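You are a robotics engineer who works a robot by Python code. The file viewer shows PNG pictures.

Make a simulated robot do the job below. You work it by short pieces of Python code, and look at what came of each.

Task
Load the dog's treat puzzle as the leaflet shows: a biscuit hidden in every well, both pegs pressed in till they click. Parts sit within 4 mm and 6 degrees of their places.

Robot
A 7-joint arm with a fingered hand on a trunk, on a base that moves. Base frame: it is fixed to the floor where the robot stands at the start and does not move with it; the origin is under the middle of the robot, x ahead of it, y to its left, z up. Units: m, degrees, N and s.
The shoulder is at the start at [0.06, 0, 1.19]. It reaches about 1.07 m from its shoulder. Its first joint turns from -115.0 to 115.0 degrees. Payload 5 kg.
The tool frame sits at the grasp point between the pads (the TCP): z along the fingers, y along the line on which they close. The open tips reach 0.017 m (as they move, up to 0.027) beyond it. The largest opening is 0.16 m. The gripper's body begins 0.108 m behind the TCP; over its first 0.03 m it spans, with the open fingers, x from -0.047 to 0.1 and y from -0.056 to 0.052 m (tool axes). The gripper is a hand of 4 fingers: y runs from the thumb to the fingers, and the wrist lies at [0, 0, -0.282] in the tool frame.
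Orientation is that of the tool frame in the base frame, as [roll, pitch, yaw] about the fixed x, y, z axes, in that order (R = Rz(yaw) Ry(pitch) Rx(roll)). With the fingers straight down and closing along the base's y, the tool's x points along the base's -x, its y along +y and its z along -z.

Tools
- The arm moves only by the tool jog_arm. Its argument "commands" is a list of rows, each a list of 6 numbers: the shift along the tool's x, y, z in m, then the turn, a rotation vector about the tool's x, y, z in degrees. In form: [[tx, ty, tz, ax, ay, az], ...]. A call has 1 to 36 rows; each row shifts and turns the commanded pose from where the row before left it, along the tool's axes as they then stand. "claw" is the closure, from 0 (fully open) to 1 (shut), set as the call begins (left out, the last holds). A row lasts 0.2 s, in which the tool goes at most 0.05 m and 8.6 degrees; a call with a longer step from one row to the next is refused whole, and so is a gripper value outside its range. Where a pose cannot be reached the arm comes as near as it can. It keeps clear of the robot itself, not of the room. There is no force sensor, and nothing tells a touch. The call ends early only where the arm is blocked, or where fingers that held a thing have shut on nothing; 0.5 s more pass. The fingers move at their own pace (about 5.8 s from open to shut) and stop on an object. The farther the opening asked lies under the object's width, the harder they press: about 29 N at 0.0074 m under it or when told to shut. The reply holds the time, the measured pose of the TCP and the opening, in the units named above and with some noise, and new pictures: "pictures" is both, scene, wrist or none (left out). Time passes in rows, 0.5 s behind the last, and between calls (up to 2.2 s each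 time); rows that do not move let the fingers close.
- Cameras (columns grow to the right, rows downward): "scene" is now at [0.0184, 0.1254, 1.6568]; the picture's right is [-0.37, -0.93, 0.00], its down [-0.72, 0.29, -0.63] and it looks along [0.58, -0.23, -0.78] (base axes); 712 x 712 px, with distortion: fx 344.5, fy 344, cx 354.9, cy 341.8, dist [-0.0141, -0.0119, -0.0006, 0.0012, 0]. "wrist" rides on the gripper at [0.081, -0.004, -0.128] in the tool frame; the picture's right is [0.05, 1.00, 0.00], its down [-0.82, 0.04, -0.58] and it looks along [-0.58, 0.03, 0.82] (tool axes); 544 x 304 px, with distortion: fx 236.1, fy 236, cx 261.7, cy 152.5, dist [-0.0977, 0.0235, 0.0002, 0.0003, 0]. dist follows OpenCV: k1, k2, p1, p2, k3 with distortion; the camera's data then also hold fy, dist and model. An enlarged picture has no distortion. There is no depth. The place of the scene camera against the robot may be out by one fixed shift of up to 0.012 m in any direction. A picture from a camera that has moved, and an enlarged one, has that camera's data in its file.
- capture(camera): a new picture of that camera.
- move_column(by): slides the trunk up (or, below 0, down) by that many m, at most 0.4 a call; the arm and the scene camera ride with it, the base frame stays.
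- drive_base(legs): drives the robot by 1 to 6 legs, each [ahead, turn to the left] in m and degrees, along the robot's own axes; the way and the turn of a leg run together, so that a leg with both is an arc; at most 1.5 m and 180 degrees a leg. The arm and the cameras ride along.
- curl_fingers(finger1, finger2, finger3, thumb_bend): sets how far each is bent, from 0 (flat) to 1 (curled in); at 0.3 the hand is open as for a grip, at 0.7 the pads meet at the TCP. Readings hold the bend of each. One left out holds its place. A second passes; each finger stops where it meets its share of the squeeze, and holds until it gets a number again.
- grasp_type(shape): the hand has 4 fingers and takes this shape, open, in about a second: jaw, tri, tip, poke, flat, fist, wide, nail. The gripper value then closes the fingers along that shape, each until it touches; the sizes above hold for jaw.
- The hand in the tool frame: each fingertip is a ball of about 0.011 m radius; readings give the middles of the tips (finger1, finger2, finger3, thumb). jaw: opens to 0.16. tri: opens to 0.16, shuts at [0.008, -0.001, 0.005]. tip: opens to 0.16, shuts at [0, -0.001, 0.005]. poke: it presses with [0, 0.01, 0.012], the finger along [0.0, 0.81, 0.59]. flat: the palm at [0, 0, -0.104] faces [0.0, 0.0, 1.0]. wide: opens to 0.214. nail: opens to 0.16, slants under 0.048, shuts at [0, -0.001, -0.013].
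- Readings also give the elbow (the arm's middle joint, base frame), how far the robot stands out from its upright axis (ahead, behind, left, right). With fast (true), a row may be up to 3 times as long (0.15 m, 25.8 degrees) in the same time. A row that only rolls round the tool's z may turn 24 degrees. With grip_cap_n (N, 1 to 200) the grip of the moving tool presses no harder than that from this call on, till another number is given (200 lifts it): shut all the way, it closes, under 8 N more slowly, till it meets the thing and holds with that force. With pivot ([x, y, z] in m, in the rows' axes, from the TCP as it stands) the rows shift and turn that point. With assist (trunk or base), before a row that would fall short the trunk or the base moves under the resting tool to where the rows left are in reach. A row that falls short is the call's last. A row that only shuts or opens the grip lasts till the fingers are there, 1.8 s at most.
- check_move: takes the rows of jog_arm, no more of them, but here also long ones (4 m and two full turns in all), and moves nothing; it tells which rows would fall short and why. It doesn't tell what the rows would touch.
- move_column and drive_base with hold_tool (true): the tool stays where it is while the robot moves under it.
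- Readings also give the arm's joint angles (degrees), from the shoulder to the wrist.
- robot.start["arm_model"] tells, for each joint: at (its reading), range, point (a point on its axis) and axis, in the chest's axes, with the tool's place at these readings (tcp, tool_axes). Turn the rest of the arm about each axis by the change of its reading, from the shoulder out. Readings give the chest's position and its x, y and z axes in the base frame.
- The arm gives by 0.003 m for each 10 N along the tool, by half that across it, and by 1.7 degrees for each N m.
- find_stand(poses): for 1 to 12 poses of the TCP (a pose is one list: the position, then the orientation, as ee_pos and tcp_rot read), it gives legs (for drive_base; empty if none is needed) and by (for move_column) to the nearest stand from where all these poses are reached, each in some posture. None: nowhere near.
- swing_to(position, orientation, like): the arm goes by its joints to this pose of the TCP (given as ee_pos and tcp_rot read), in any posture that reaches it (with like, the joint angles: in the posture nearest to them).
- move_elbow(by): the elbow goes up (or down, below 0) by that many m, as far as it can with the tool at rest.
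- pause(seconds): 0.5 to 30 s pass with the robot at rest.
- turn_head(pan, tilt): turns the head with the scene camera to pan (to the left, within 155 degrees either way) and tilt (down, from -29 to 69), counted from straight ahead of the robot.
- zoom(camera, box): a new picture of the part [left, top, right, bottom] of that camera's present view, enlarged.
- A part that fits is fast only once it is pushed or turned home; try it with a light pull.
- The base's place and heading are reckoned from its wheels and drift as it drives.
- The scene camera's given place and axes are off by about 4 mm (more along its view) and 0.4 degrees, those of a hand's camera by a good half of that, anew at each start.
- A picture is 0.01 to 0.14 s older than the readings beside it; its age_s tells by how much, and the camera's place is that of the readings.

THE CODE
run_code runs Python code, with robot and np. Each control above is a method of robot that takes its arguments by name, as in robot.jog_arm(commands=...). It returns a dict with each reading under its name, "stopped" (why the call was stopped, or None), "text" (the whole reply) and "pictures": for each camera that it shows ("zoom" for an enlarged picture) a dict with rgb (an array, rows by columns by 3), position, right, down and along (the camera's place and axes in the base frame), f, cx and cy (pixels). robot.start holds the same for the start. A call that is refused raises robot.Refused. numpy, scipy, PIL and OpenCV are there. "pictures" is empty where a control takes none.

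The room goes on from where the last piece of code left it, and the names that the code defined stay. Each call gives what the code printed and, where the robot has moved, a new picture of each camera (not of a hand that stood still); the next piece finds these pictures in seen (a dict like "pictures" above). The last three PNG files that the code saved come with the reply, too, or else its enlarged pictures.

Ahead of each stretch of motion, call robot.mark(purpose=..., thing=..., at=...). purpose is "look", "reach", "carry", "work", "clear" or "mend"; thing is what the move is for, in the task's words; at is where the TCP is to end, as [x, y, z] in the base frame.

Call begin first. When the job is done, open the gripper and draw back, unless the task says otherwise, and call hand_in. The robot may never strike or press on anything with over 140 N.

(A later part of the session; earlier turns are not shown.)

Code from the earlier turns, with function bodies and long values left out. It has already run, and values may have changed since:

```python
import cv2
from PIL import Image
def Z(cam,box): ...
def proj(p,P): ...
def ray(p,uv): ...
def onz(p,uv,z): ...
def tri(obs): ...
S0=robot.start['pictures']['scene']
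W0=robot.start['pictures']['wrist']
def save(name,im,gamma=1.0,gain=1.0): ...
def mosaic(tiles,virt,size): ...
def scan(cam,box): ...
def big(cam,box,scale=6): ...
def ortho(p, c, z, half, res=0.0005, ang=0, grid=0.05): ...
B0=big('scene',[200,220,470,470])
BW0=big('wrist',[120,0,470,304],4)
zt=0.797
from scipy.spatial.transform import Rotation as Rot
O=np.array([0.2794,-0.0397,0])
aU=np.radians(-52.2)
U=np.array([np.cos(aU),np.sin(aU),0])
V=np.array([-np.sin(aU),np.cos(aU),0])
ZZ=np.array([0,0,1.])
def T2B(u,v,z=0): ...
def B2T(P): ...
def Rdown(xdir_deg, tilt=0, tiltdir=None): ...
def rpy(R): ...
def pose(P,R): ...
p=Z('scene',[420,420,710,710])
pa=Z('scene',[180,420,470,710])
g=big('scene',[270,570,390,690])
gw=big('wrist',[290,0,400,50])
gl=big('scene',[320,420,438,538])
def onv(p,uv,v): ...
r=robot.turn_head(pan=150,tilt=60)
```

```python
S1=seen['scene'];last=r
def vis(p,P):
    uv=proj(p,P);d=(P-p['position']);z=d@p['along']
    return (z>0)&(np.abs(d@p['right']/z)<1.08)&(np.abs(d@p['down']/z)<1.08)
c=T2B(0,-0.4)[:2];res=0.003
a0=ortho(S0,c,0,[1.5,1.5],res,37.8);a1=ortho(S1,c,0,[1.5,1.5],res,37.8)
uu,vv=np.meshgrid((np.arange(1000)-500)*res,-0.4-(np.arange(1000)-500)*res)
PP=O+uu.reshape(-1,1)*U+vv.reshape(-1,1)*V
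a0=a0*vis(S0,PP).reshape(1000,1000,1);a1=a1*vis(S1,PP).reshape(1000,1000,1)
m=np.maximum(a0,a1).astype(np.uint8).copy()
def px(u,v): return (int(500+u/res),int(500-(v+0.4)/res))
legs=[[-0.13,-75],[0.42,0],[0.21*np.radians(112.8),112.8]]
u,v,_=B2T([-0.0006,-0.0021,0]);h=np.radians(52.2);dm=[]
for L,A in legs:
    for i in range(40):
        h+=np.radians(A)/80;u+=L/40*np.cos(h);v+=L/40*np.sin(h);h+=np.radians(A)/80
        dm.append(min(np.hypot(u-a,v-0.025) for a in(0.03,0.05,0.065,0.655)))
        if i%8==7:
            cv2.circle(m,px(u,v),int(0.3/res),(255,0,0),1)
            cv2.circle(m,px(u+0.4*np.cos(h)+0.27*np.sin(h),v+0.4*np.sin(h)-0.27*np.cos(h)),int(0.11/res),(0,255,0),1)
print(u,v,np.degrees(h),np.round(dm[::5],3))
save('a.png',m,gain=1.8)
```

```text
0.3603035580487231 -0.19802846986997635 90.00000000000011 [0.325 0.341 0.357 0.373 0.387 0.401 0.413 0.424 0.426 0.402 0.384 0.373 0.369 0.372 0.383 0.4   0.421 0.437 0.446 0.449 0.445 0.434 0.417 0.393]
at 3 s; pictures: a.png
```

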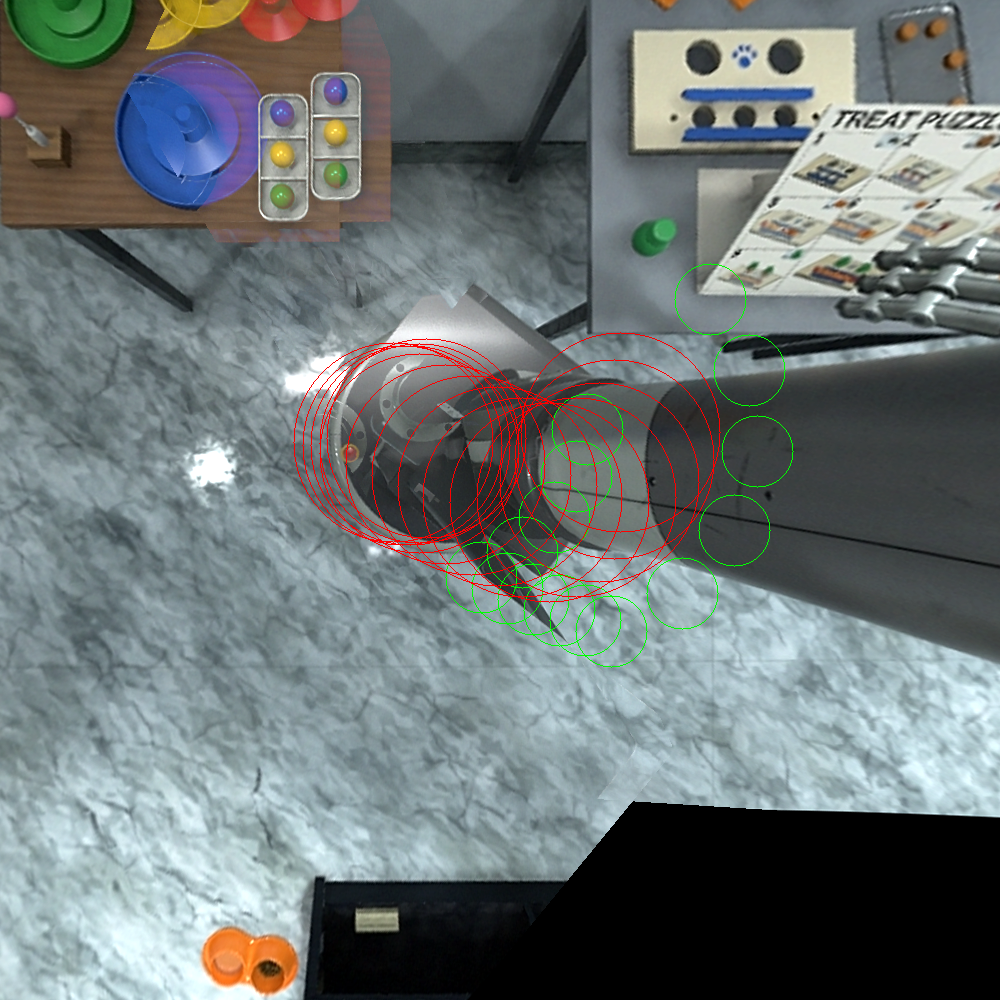

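```python
from scipy.spatial.transform import Slerp
def cur(r=None):
    r=r or last
    return np.array(r['ee_pos']),Rot.from_euler('xyz',r['tcp_rot'],degrees=True).as_matrix()
def rows_from(poses,P,R):
    rows=[]
    for P2,R2 in poses:
        rows.append([float(x) for x in np.r_[R.T@(P2-P),np.degrees(Rot.from_matrix(R.T@R2).as_rotvec())]]);P,R=P2,R2
    return rows
def plan(wps,start=None,ang=7.5,blend=0.0):
    # wps: (P,R or None,step); corners rounded by blend (m)
    P,R=start or cur()
    Ps=[P];Rs=[R];st=[]
    for P2,R2,s in wps:
        Ps.append(np.array(P2,float));Rs.append(Rs[-1] if R2 is None else R2);st.append(s)
    dur=[max(np.linalg.norm(Ps[i+1]-Ps[i])/st[i],np.degrees(Rot.from_matrix(Rs[i].T@Rs[i+1]).magnitude())/ang,1e-3) for i in range(len(st))]
    dur=[int(np.ceil(d-1e-6)) for d in dur]
    T=np.r_[0,np.cumsum(dur)];ts=np.arange(1,T[-1]+1)
    sl=Slerp(T,Rot.from_matrix(Rs));Ps=np.array(Ps)
    f=lambda t:np.array([np.interp(t,T,Ps[:,k]) for k in range(3)])
    out=[]
    for t in ts:
        p=f(t)
        for i in range(1,len(T)-1):
            if blend<=0:break
            L0=np.linalg.norm(Ps[i]-Ps[i-1]);L1=np.linalg.norm(Ps[i+1]-Ps[i])
            if min(L0,L1)<1e-4: continue
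            a=min(0.5,blend/L0)*dur[i-1];b=min(0.5,blend/L1)*dur[i]
            if T[i]-a<t<T[i]+b:
                s=0.5+0.5*((t-T[i])/a if t<T[i] else (t-T[i])/b)
                p=(1-s)**2*f(T[i]-a)+2*s*(1-s)*Ps[i]+s*s*f(T[i]+b)
        out.append((p,sl(t).as_matrix()))
    return out
def show(r=None):
    r=r or last;P,R=cur(r)
    print('t',r['t'],'stop',r['stopped'],'uvz',B2T(P),'rot',r['tcp_rot'],'open',r['opening'],'q',r['joint angles'],'chest z',r['chest position'][2])
def go(wps,blend=0.0,check=False,start=None,ang=7.5,**kw):
    global last
    P,R=start or cur();rows=rows_from(plan(wps,(P,R),blend=blend,ang=ang),P,R)
    if check:
        print(len(rows),robot.check_move(commands=rows[:36])['text']);return
    for i in range(0,len(rows),36):
        last=robot.jog_arm(commands=rows[i:i+36],**kw);kw.pop('claw',None)
        if last['stopped']: print(last['text']);break
    show()
    return last['stopped'] is None
def mark(p,t,P): robot.mark(purpose=p,thing=t,at=[float(x) for x in P])
mark('reach','biscuits: drive to the front of the table',T2B(0.63,0.2,1.16))
last=robot.turn_head(pan=-5,tilt=55)
P,R=cur()
go([(P+[0,0,0.06],None,0.03)])
last=robot.drive_base(legs=[[float(a),float(b)] for a,b in legs[:2]])
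print(last['text']);x,y,h=last['robot x, y, heading'];print(B2T([x,y,0]),h+52.2)
```

```text
t 6.7 stop None uvz [ 0.2579 -0.0455  1.1628] rot [179.9, 0.1, -179.9] open 0.1599 q [40.4, 3.4, 2.0, 111.4, -21.8, 76.9, -150.0] chest z 1.1894
t: 12.6
ee_pos: [-0.1208, -0.7996, 1.1632]
tcp_rot: [-179.9, 0.0, 106.4]
opening: 0.1599
shape: jaw
bend: [0.3, 0.3, 0.3, 0.3]
fingertips: [[0.0306, 0.0898, 0.006], [-0.0004, 0.0899, 0.0063], [-0.0299, 0.09, 0.006], [-0.0002, -0.0929, 0.0047]]
joint angles: [40.3, 3.4, 2.0, 111.4, -21.9, 77.0, -150.0]
elbow: [0.019, -0.4525, 1.571]
trunk travel left (down, up): [-0.799, 0.191]
robot x, y, heading: [0.0277, -0.3414, -73.6]
stands out: [0.466, 0.302, 0.345, 0.379]
chest position: [0.0267, -0.3369, 1.1894]
chest axes: [[0.2814, -0.9596, 0.0007], [0.9596, 0.2814, 0.0], [-0.0002, 0.0006, 1.0]]
head pan, tilt: [-5.1, 55.1]
[ 0.0841 -0.3838  0.    ] -21.39999999999999
at 13 s; pictures: scene, wrist
```

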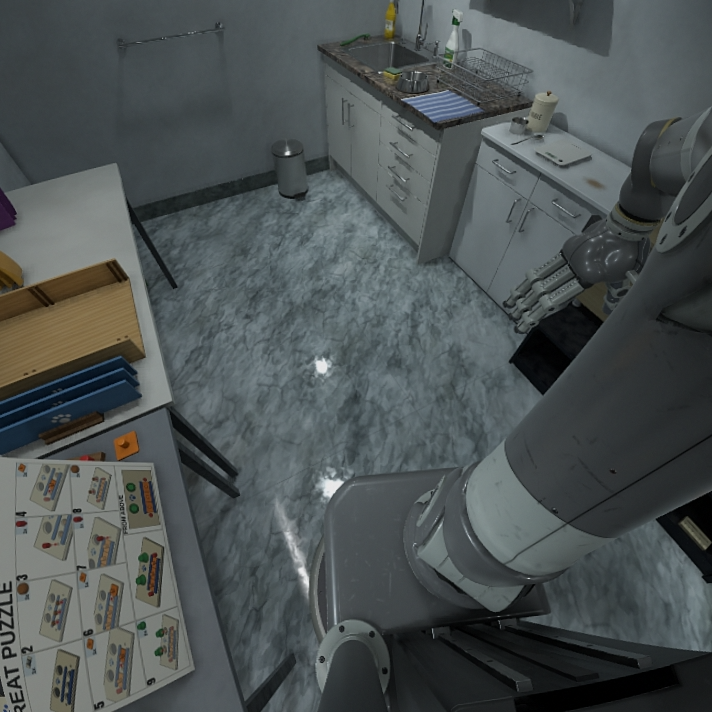

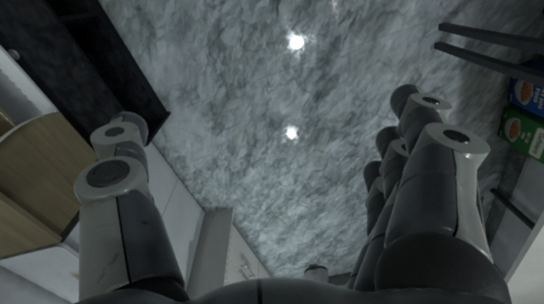

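```python
S2=seen['scene']
print(B2T(onz(S2,[[193,670],[154,463],[126,446],[172,403]],zt)))
print(B2T(onz(S2,[[294,658],[238,495]],0)))
B2=big('scene',[50,400,170,520]);save('a.png',B2['rgb'],gain=1.8)
B2L=big('scene',[0,450,200,712],5);save('b.png',np.rot90(B2L['rgb'],-1).copy(),gain=1.8)
```

```text
[[0.1547 0.0851 0.797 ]
 [0.5818 0.0854 0.797 ]
 [0.657  0.1437 0.797 ]
 [0.7266 0.0166 0.797 ]]
[[0.0341 0.0561 0.    ]
 [0.6683 0.0783 0.    ]]
at 13 s; pictures: a.png, b.png
```

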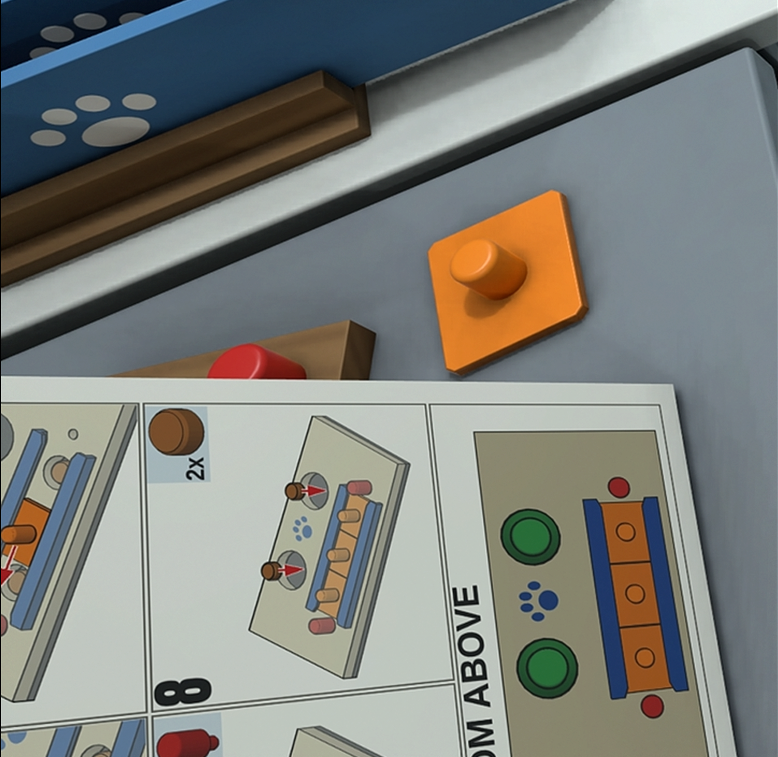

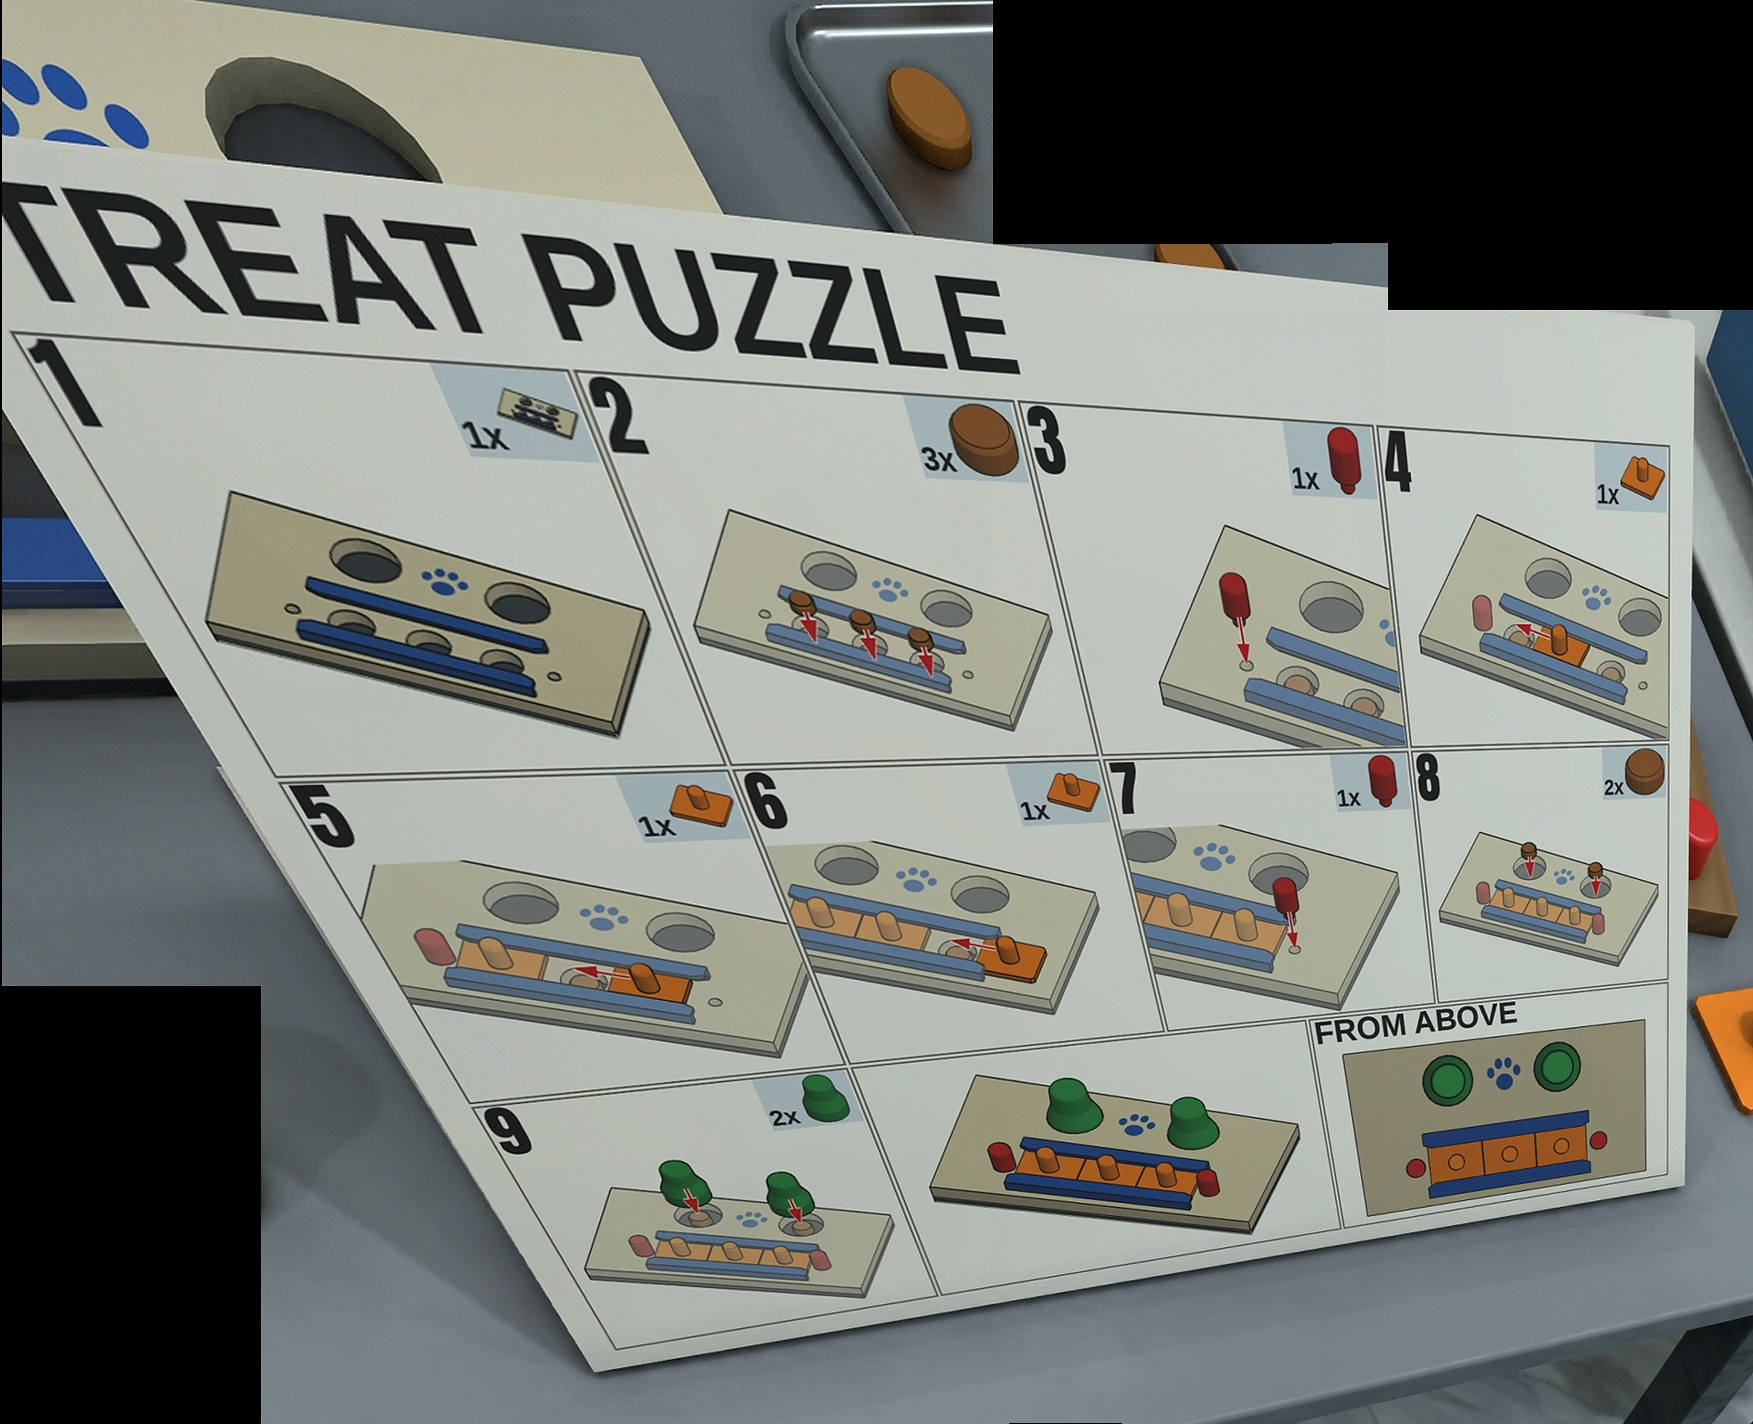

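```python
last=robot.drive_base(legs=[[float(0.194*np.radians(111.4)),111.4],[0.04,0.0]])
print(last['text']);x,y,h=last['robot x, y, heading'];print(B2T([x,y,0]),h+52.2);show()
```

```text
t: 18.7
ee_pos: [0.8504, -0.4103, 1.1632]
tcp_rot: [-180.0, 0.0, -145.2]
opening: 0.1599
shape: jaw
bend: [0.3, 0.3, 0.3, 0.3]
fingertips: [[0.0306, 0.0898, 0.006], [-0.0004, 0.0899, 0.0063], [-0.0299, 0.09, 0.006], [-0.0002, -0.0929, 0.0047]]
joint angles: [40.3, 3.4, 1.9, 111.4, -21.8, 77.0, -150.0]
elbow: [0.4763, -0.3887, 1.5721]
trunk travel left (down, up): [-0.799, 0.191]
robot x, y, heading: [0.3634, -0.416, 34.7]
stands out: [0.467, 0.302, 0.345, 0.379]
chest position: [0.3655, -0.4188, 1.1893]
chest axes: [[0.8215, 0.5702, -0.0003], [-0.5702, 0.8215, -0.0001], [0.0002, 0.0002, 1.0]]
head pan, tilt: [-5.1, 55.1]
cut short: leg 1
[ 0.3488 -0.1643  0.    ] 86.9
t 18.7 stop None uvz [0.6428 0.224  1.1632] rot [-180.0, 0.0, -145.2] open 0.1599 q [40.3, 3.4, 1.9, 111.4, -21.8, 77.0, -150.0] chest z 1.1893
at 19 s; pictures: scene, wrist
```

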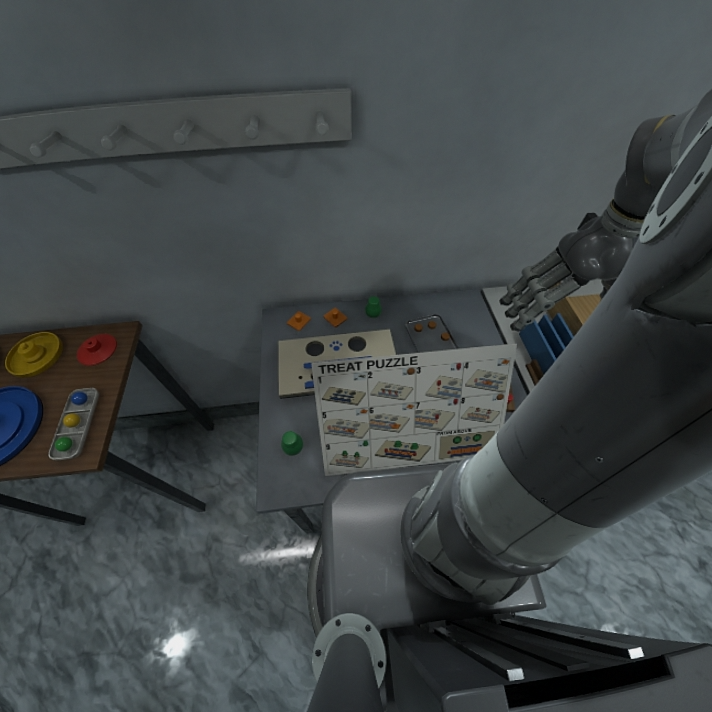

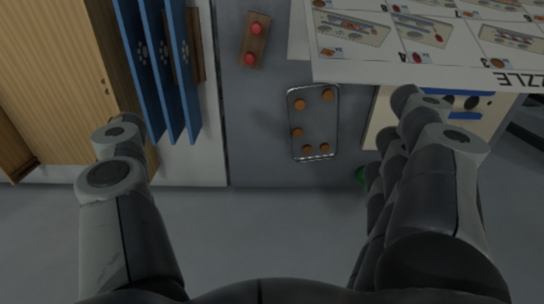

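```python
S3=seen['scene'];W3=seen['wrist'];r3=last
B3=big('scene',[250,275,540,520]);save('a.png',B3['rgb'],gain=1.8)
BW3=big('wrist',[215,0,530,195],5);save('b.png',BW3['rgb'],gain=2)
```

```text
at 19 s; pictures: a.png, b.png
```

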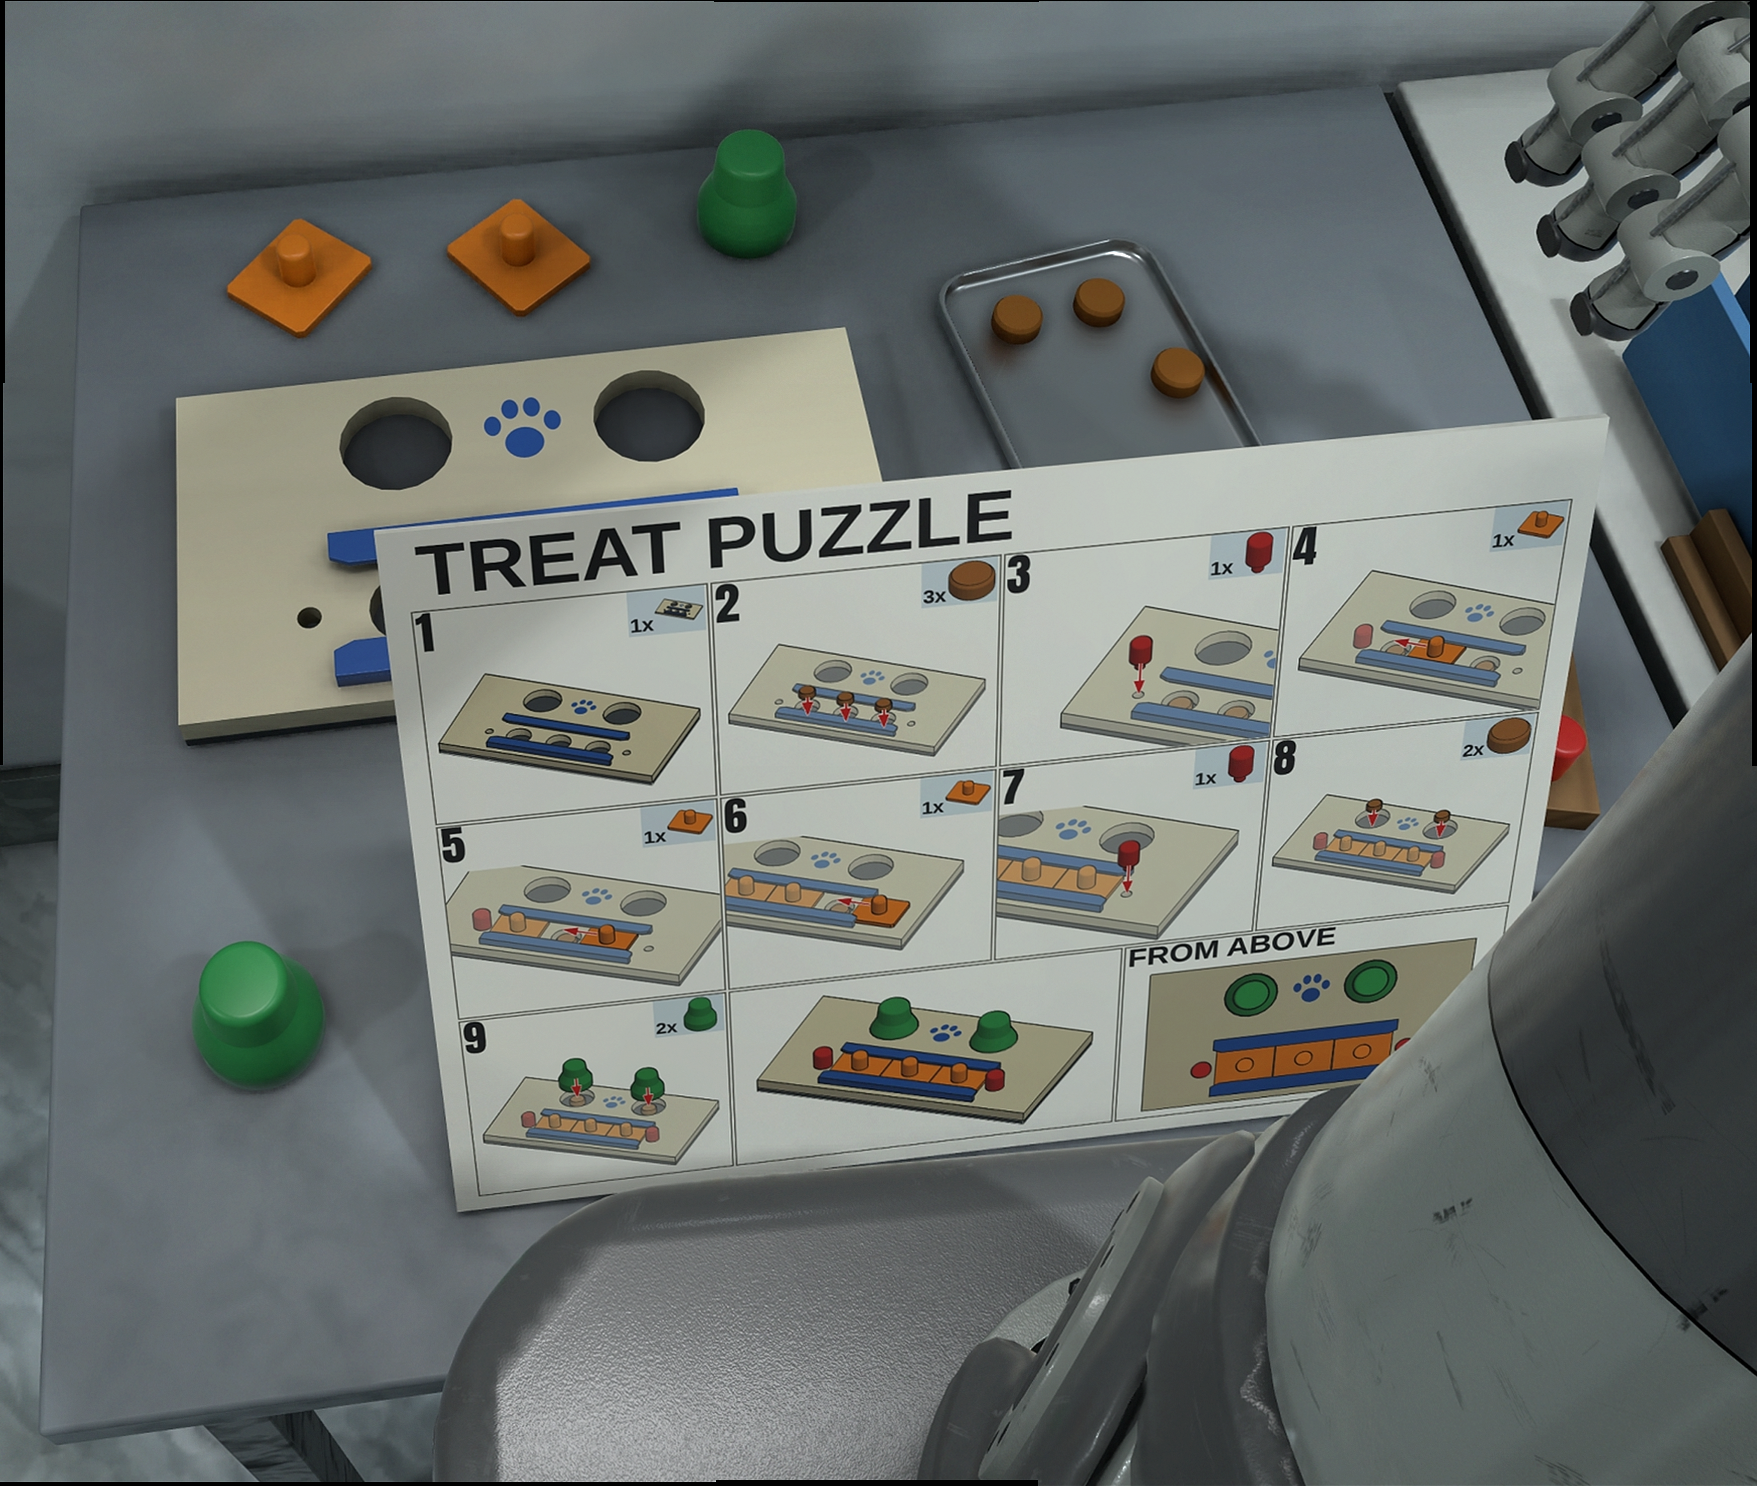

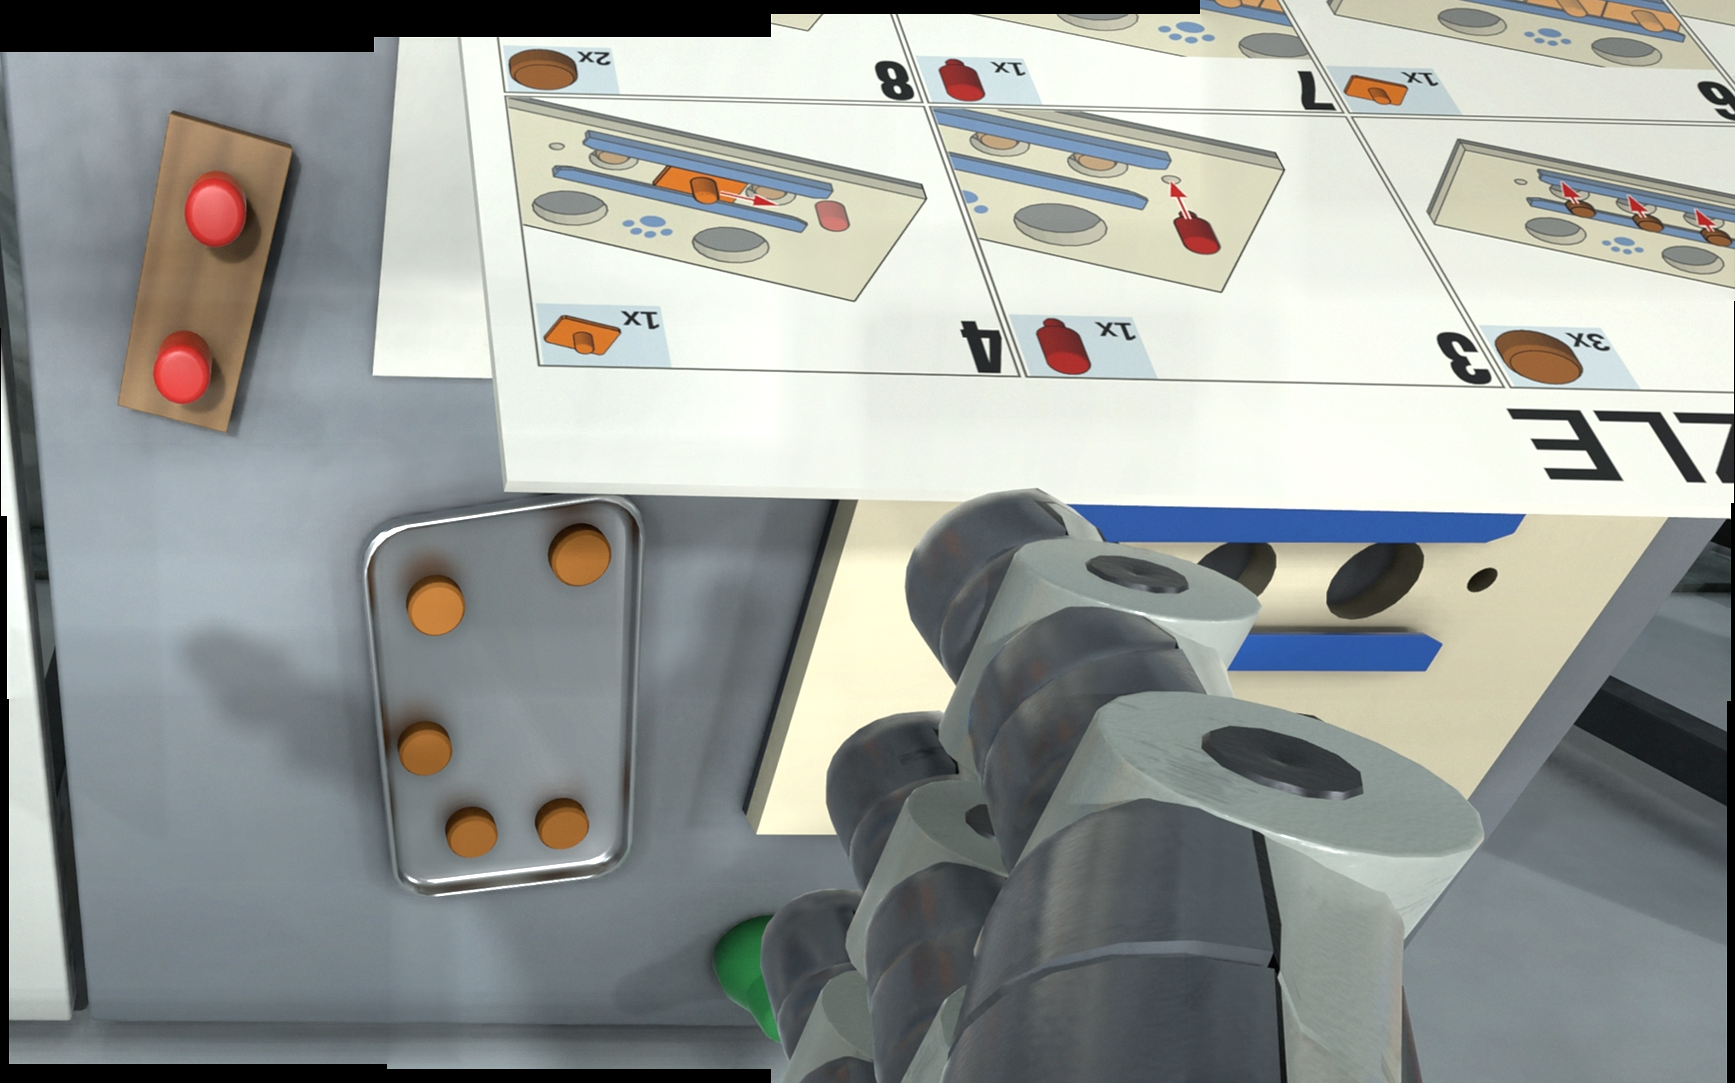

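```python
cp={'bdFR':([846,327],[757,834]),'hL':([309.5,617.5],[1482,580]),'leafTR':([1609,416],[505,488]),'tableFR':([1381,87],[90,1020]),'b1':([1017,314],[562.5,828]),'b2':([1099.5,297],[471.5,836]),'b3':([1178.5,367.5],[425,751])}
for k,(a,b) in cp.items():
    X,res=tri([(B3,a),(BW3,b)]);print(k,B2T(X),res)
print('board',B2T(onz(B3,[[176,398],[846,327],[178,725],[309.5,617.5],[396,443],[649,416]],0.817)))
print('wrist: pegs',B2T(onz(BW3,[[216,213],[183,374]],0.85)))
print('holder',B2T(onz(BW3,[[171,113],[292,149],[227,432],[118,404]],0.815)))
print('bisc',B2T(onz(BW3,[[562.5,828],[471.5,836],[425,751],[435.5,607.5],[581,559]],0.81)))
print('leaf',B2T(onz(B3,[[374,530],[1609,416]],1.062)),B2T(onz(B3,[[457,1212],[42,1435],[82,207]],0.797)))
AM=robot.start['arm_model']
def fk(q,r=None):
    r=r or last
    R=np.eye(3);t=np.zeros(3);pts=[]
    for i in range(7):
        p=np.array(AM['point'][i]);a=np.array(AM['axis'][i]);a=a/np.linalg.norm(a)
        pts.append(R@p+t)
        Ri=Rot.from_rotvec(a*np.radians(q[i]-AM['at'][i])).as_matrix()
        t=t+R@(p-Ri@p);R=R@Ri
    C=np.array(r['chest axes']).T;c=np.array(r['chest position'])
    return c+C@(R@np.array(AM['tcp'])+t),C@R@np.array(AM['tool_axes']).T,[c+C@p for p in pts]
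print(fk(last['joint angles'])[0],last['ee_pos'])
P,R=cur();print('cam in tool',R.T@(W3['position']-P),R.T@W3['right'],R.T@W3['down'],R.T@W3['along'])
P,R=cur(robot.start);print('cam in tool',R.T@(W0['position']-P),R.T@W0['right'],R.T@W0['down'],R.T@W0['along'])
r=robot.capture(camera='wrist');print(r.keys(),r['text'])
```

```text
bdFR [0.3958 0.4663 0.8219] [0.0012 0.0012]
hL [0.1208 0.3386 0.8196] [0.0018 0.0018]
leafTR [0.5928 0.2168 1.0634] [0.0001 0.0001]
tableFR [0.7308 0.6051 0.8026] [0.0003 0.0003]
b1 [0.4866 0.4705 0.8105] [0.0011 0.0011]
b2 [0.5311 0.4748 0.811 ] [0.0011 0.0011]
b3 [0.5584 0.4259 0.8111] [0.001 0.001]
board [[0.0614 0.4748 0.817 ]
 [0.397  0.4713 0.817 ]
 [0.0596 0.296  0.817 ]
 [0.1202 0.3422 0.817 ]
 [0.1667 0.4329 0.817 ]
 [0.2906 0.4313 0.817 ]]
wrist: pegs [[0.6528 0.1955 0.85  ]
 [0.6653 0.2463 0.85  ]]
holder [[0.6685 0.1693 0.815 ]
 [0.6268 0.18   0.815 ]
 [0.6503 0.2765 0.815 ]
 [0.6927 0.2658 0.815 ]]
bisc [[0.4867 0.4694 0.81  ]
 [0.5311 0.4742 0.81  ]
 [0.5584 0.4254 0.81  ]
 [0.5601 0.353  0.81  ]
 [0.5003 0.331  0.81  ]]
leaf [[0.1675 0.2319 1.062 ]
 [0.5938 0.2178 1.062 ]] [[0.1621 0.0772 0.797 ]
 [0.0013 0.0195 0.797 ]
 [0.0097 0.6235 0.797 ]]
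[ 0.8495 -0.4126  1.1624] [0.8504, -0.4103, 1.1632]
cam in tool [ 0.0824 -0.005  -0.1279] [ 0.0517  0.9987 -0.    ] [-0.8151  0.0421 -0.5777] [-0.5769  0.0299  0.8163]
cam in tool [ 0.0808 -0.0051 -0.129 ] [0.0502 0.9988 0.0007] [-0.8149  0.0413 -0.5781] [-0.5776  0.0284  0.816 ]
dict_keys(['stopped', 'text', 'taken', 'pictures']) taken
at 19 s; pictures: none, as the robot has not moved
```

```python
def top(p,u0,u1,v0,v1,z,res=0.00025,grid=0.02,gain=2,name=None):
    im=ortho(p,T2B((u0+u1)/2,(v0+v1)/2)[:2],z,[(u1-u0)/2+1e-9,(v1-v0)/2+1e-9],res,37.8)
    im=np.clip(im.astype(float)*gain,0,255).astype(np.uint8)
    if grid:
        for u in np.arange(np.ceil(u0/grid-1e-6)*grid,u1,grid):
            x=int(round((u-u0)/res));cv2.putText(im,'%d'%round(u*1000),(x-12,12),0,0.4,(255,255,0),1)
            for v in np.arange(np.ceil(v0/grid-1e-6)*grid,v1,grid):
                y=int(round((v1-v)/res));cv2.drawMarker(im,(x,y),(255,0,255),0,7,1)
        for v in np.arange(np.ceil(v0/grid-1e-6)*grid,v1,grid):
            cv2.putText(im,'%d'%round(v*1000),(2,int((v1-v)/res)+4),0,0.4,(255,255,0),1)
    if name: Image.fromarray(im).save(name)
    return im
top(BW3,0.42,0.74,0.15,0.53,0.806,res=0.0004,name='a.png')
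top(B0,0.04,0.42,0.24,0.60,0.817,res=0.0003,gain=1.6,name='b.png');
```

```text
at 19 s; pictures: a.png, b.png
```

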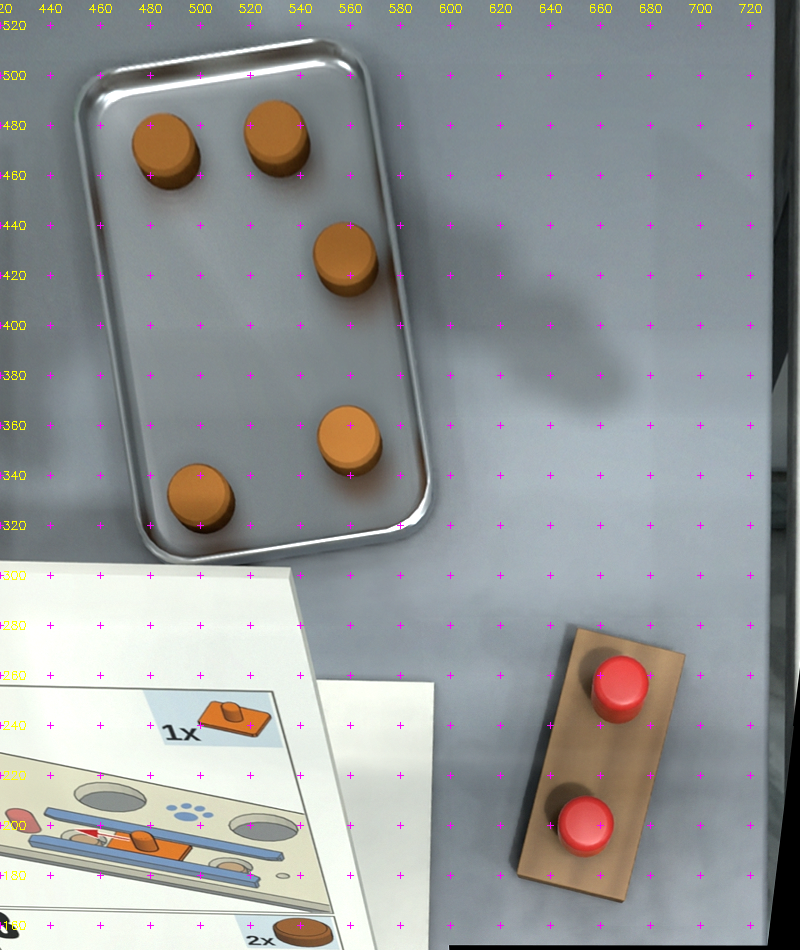

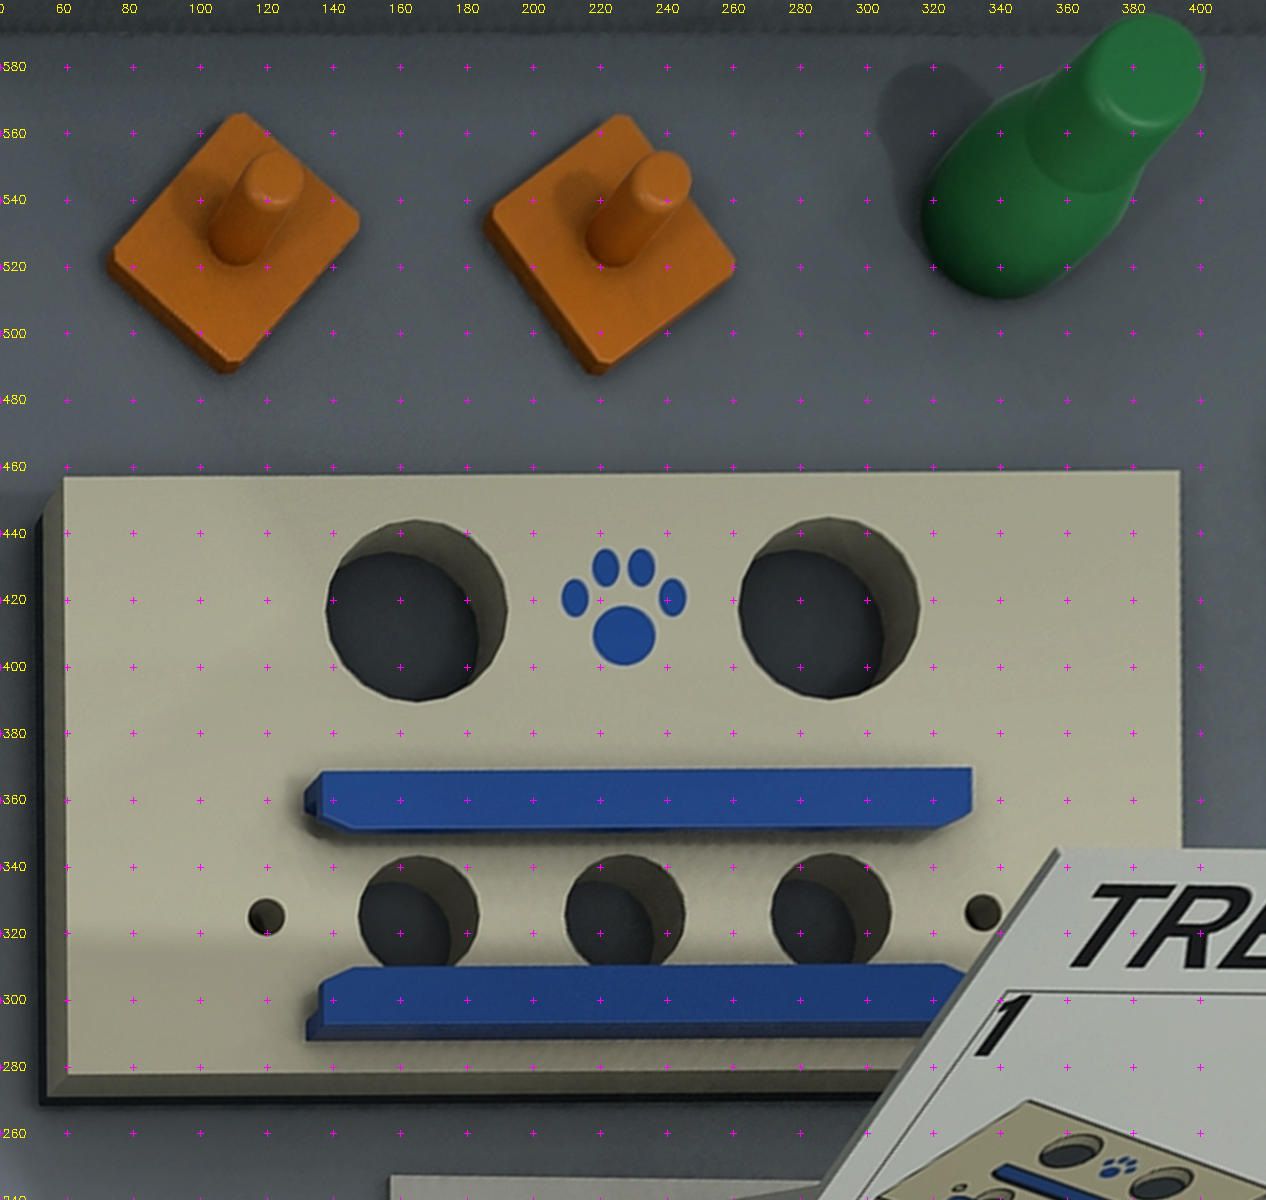

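```python
g=big('scene',[480,70,712,350],4)
im=np.clip(g['rgb']*1.8,0,255).astype(np.uint8).copy()
def axes_world(q,r=None):
    r=r or last;R=np.eye(3);A=[]
    for i in range(7):
        a=np.array(AM['axis'][i]);a=a/np.linalg.norm(a);A.append(np.array(r['chest axes']).T@R@a)
        R=R@Rot.from_rotvec(a*np.radians(q[i]-AM['at'][i])).as_matrix()
    return A
P,R,pts=fk(last['joint angles']);A=axes_world(last['joint angles']);w=pts[5]
def line(im,p,a,b,c):
    q=proj(p,[a,b]).astype(int);cv2.line(im,tuple(q[0]),tuple(q[1]),c,1);cv2.circle(im,tuple(q[1]),4,c,-1)
line(im,g,w,P,(255,0,0));line(im,g,w,w-0.1*A[5],(0,255,0));line(im,g,w,w-0.1*A[4],(0,0,255));line(im,g,P,W3['position'],(255,255,0))
print([np.round([a@U,a@V,a[2]],2) for a in A[4:]])
save('a.png',im)
```

```text
[array([ 0.6 ,  0.68, -0.42]), array([-0.39,  0.77, -0.5 ]), array([-0., -0., -1.])]
at 19 s; pictures: a.png
```

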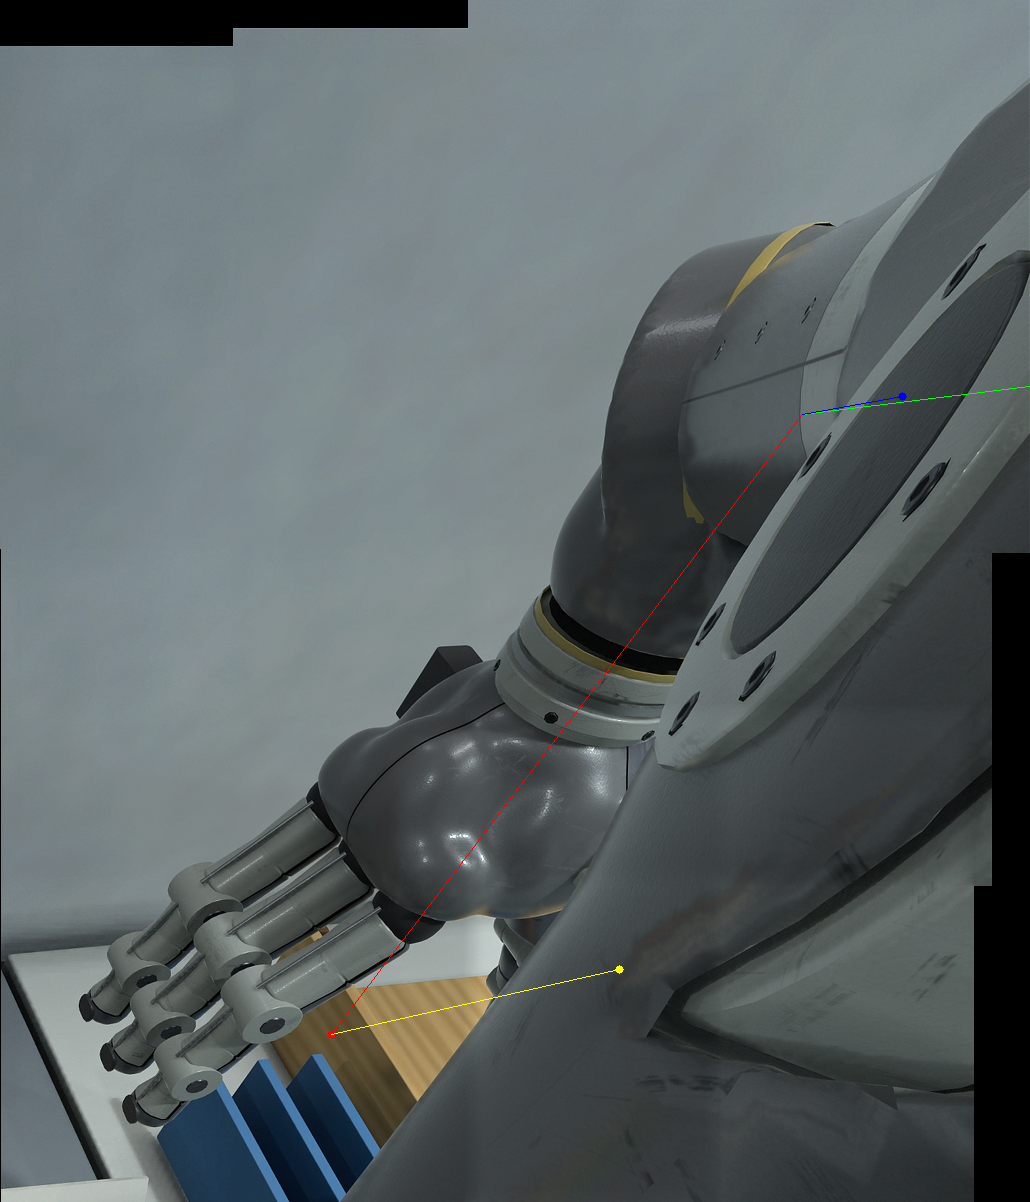

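```python
mark('reach','first biscuit',T2B(0.560,0.353,0.81))
last=robot.grasp_type(shape='nail');print(last['fingertips'],last['bend'])
go([(T2B(0.565,0.365,1.14),Rdown(-90),0.025),(T2B(0.560,0.353,0.89),None,0.018)],blend=0.04,claw=0.76)
print(last['text'])
```

```text
[[0.0302, 0.1238, -0.0141], [-0.0004, 0.0899, 0.0063], [-0.0304, 0.1225, -0.0142], [0.0, -0.0933, 0.0041]] [0.01, 0.3, 0.01, 0.28]
t 24.2 stop None uvz [0.5598 0.3522 0.8877] rot [-179.9, 0.0, -142.3] open 0.0379 q [27.0, 35.6, 7.1, 112.5, -17.7, 37.5, -116.9] chest z 1.1893
t: 24.2
ee_pos: [0.9008, -0.2662, 0.8877]
tcp_rot: [-179.9, 0.0, -142.3]
opening: 0.0379
shape: nail
bend: [0.03, 0.65, 0.03, 0.5]
fingertips: [[0.0296, 0.1218, -0.0122], [-0.0005, 0.0289, -0.0125], [-0.0298, 0.122, -0.0123], [0.0, -0.0329, -0.0143]]
joint angles: [27.0, 35.6, 7.1, 112.5, -17.7, 37.5, -116.9]
elbow: [0.6694, -0.3461, 1.4821]
joints allow a turn about the tool's z of: [360.0, -80.0]
trunk travel left (down, up): [-0.799, 0.191]
robot x, y, heading: [0.3634, -0.416, 34.7]
stands out: [0.586, 0.302, 0.345, 0.345]
chest position: [0.3653, -0.4191, 1.1893]
chest axes: [[0.8215, 0.5703, 0.0001], [-0.5703, 0.8215, 0.0], [-0.0001, 0.0, 1.0]]
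head pan, tilt: [-5.1, 55.1]
at 24 s; pictures: scene, wrist
```

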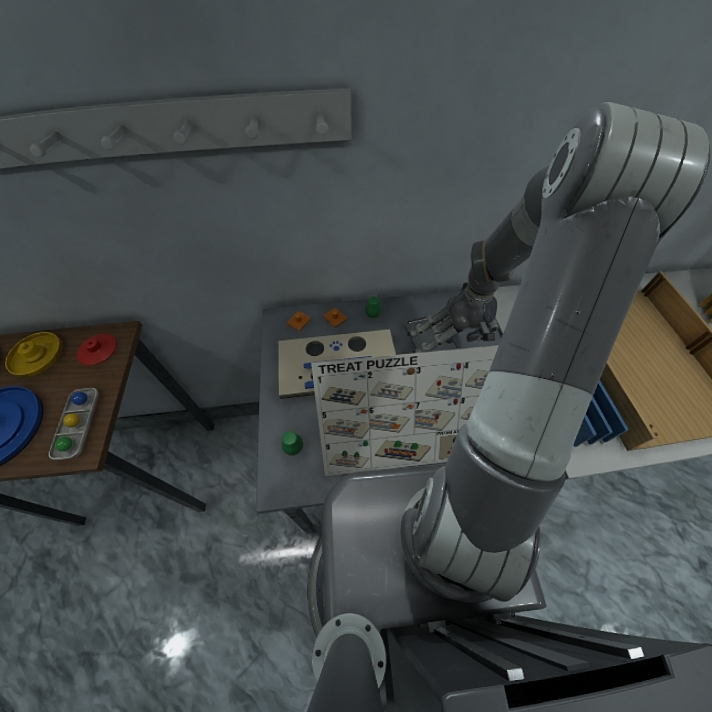

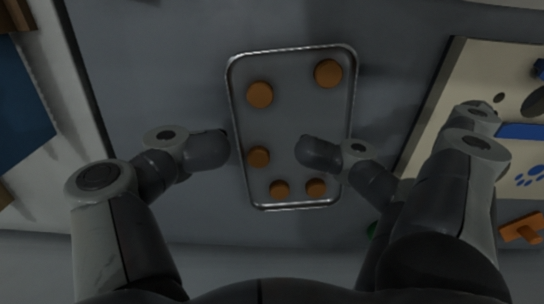

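```python
r4=last;W4=seen['wrist']
BW4=big('wrist',[140,30,400,215],5);save('a.png',BW4['rgb'],gain=2.6)
g=big('scene',[395,255,513,373]);save('b.png',g['rgb'],gain=2)
BW4b=big('wrist',[390,20,544,260],4);save('c.png',BW4b['rgb'],gain=2)
```

```text
at 24 s; pictures: a.png, b.png, c.png
```

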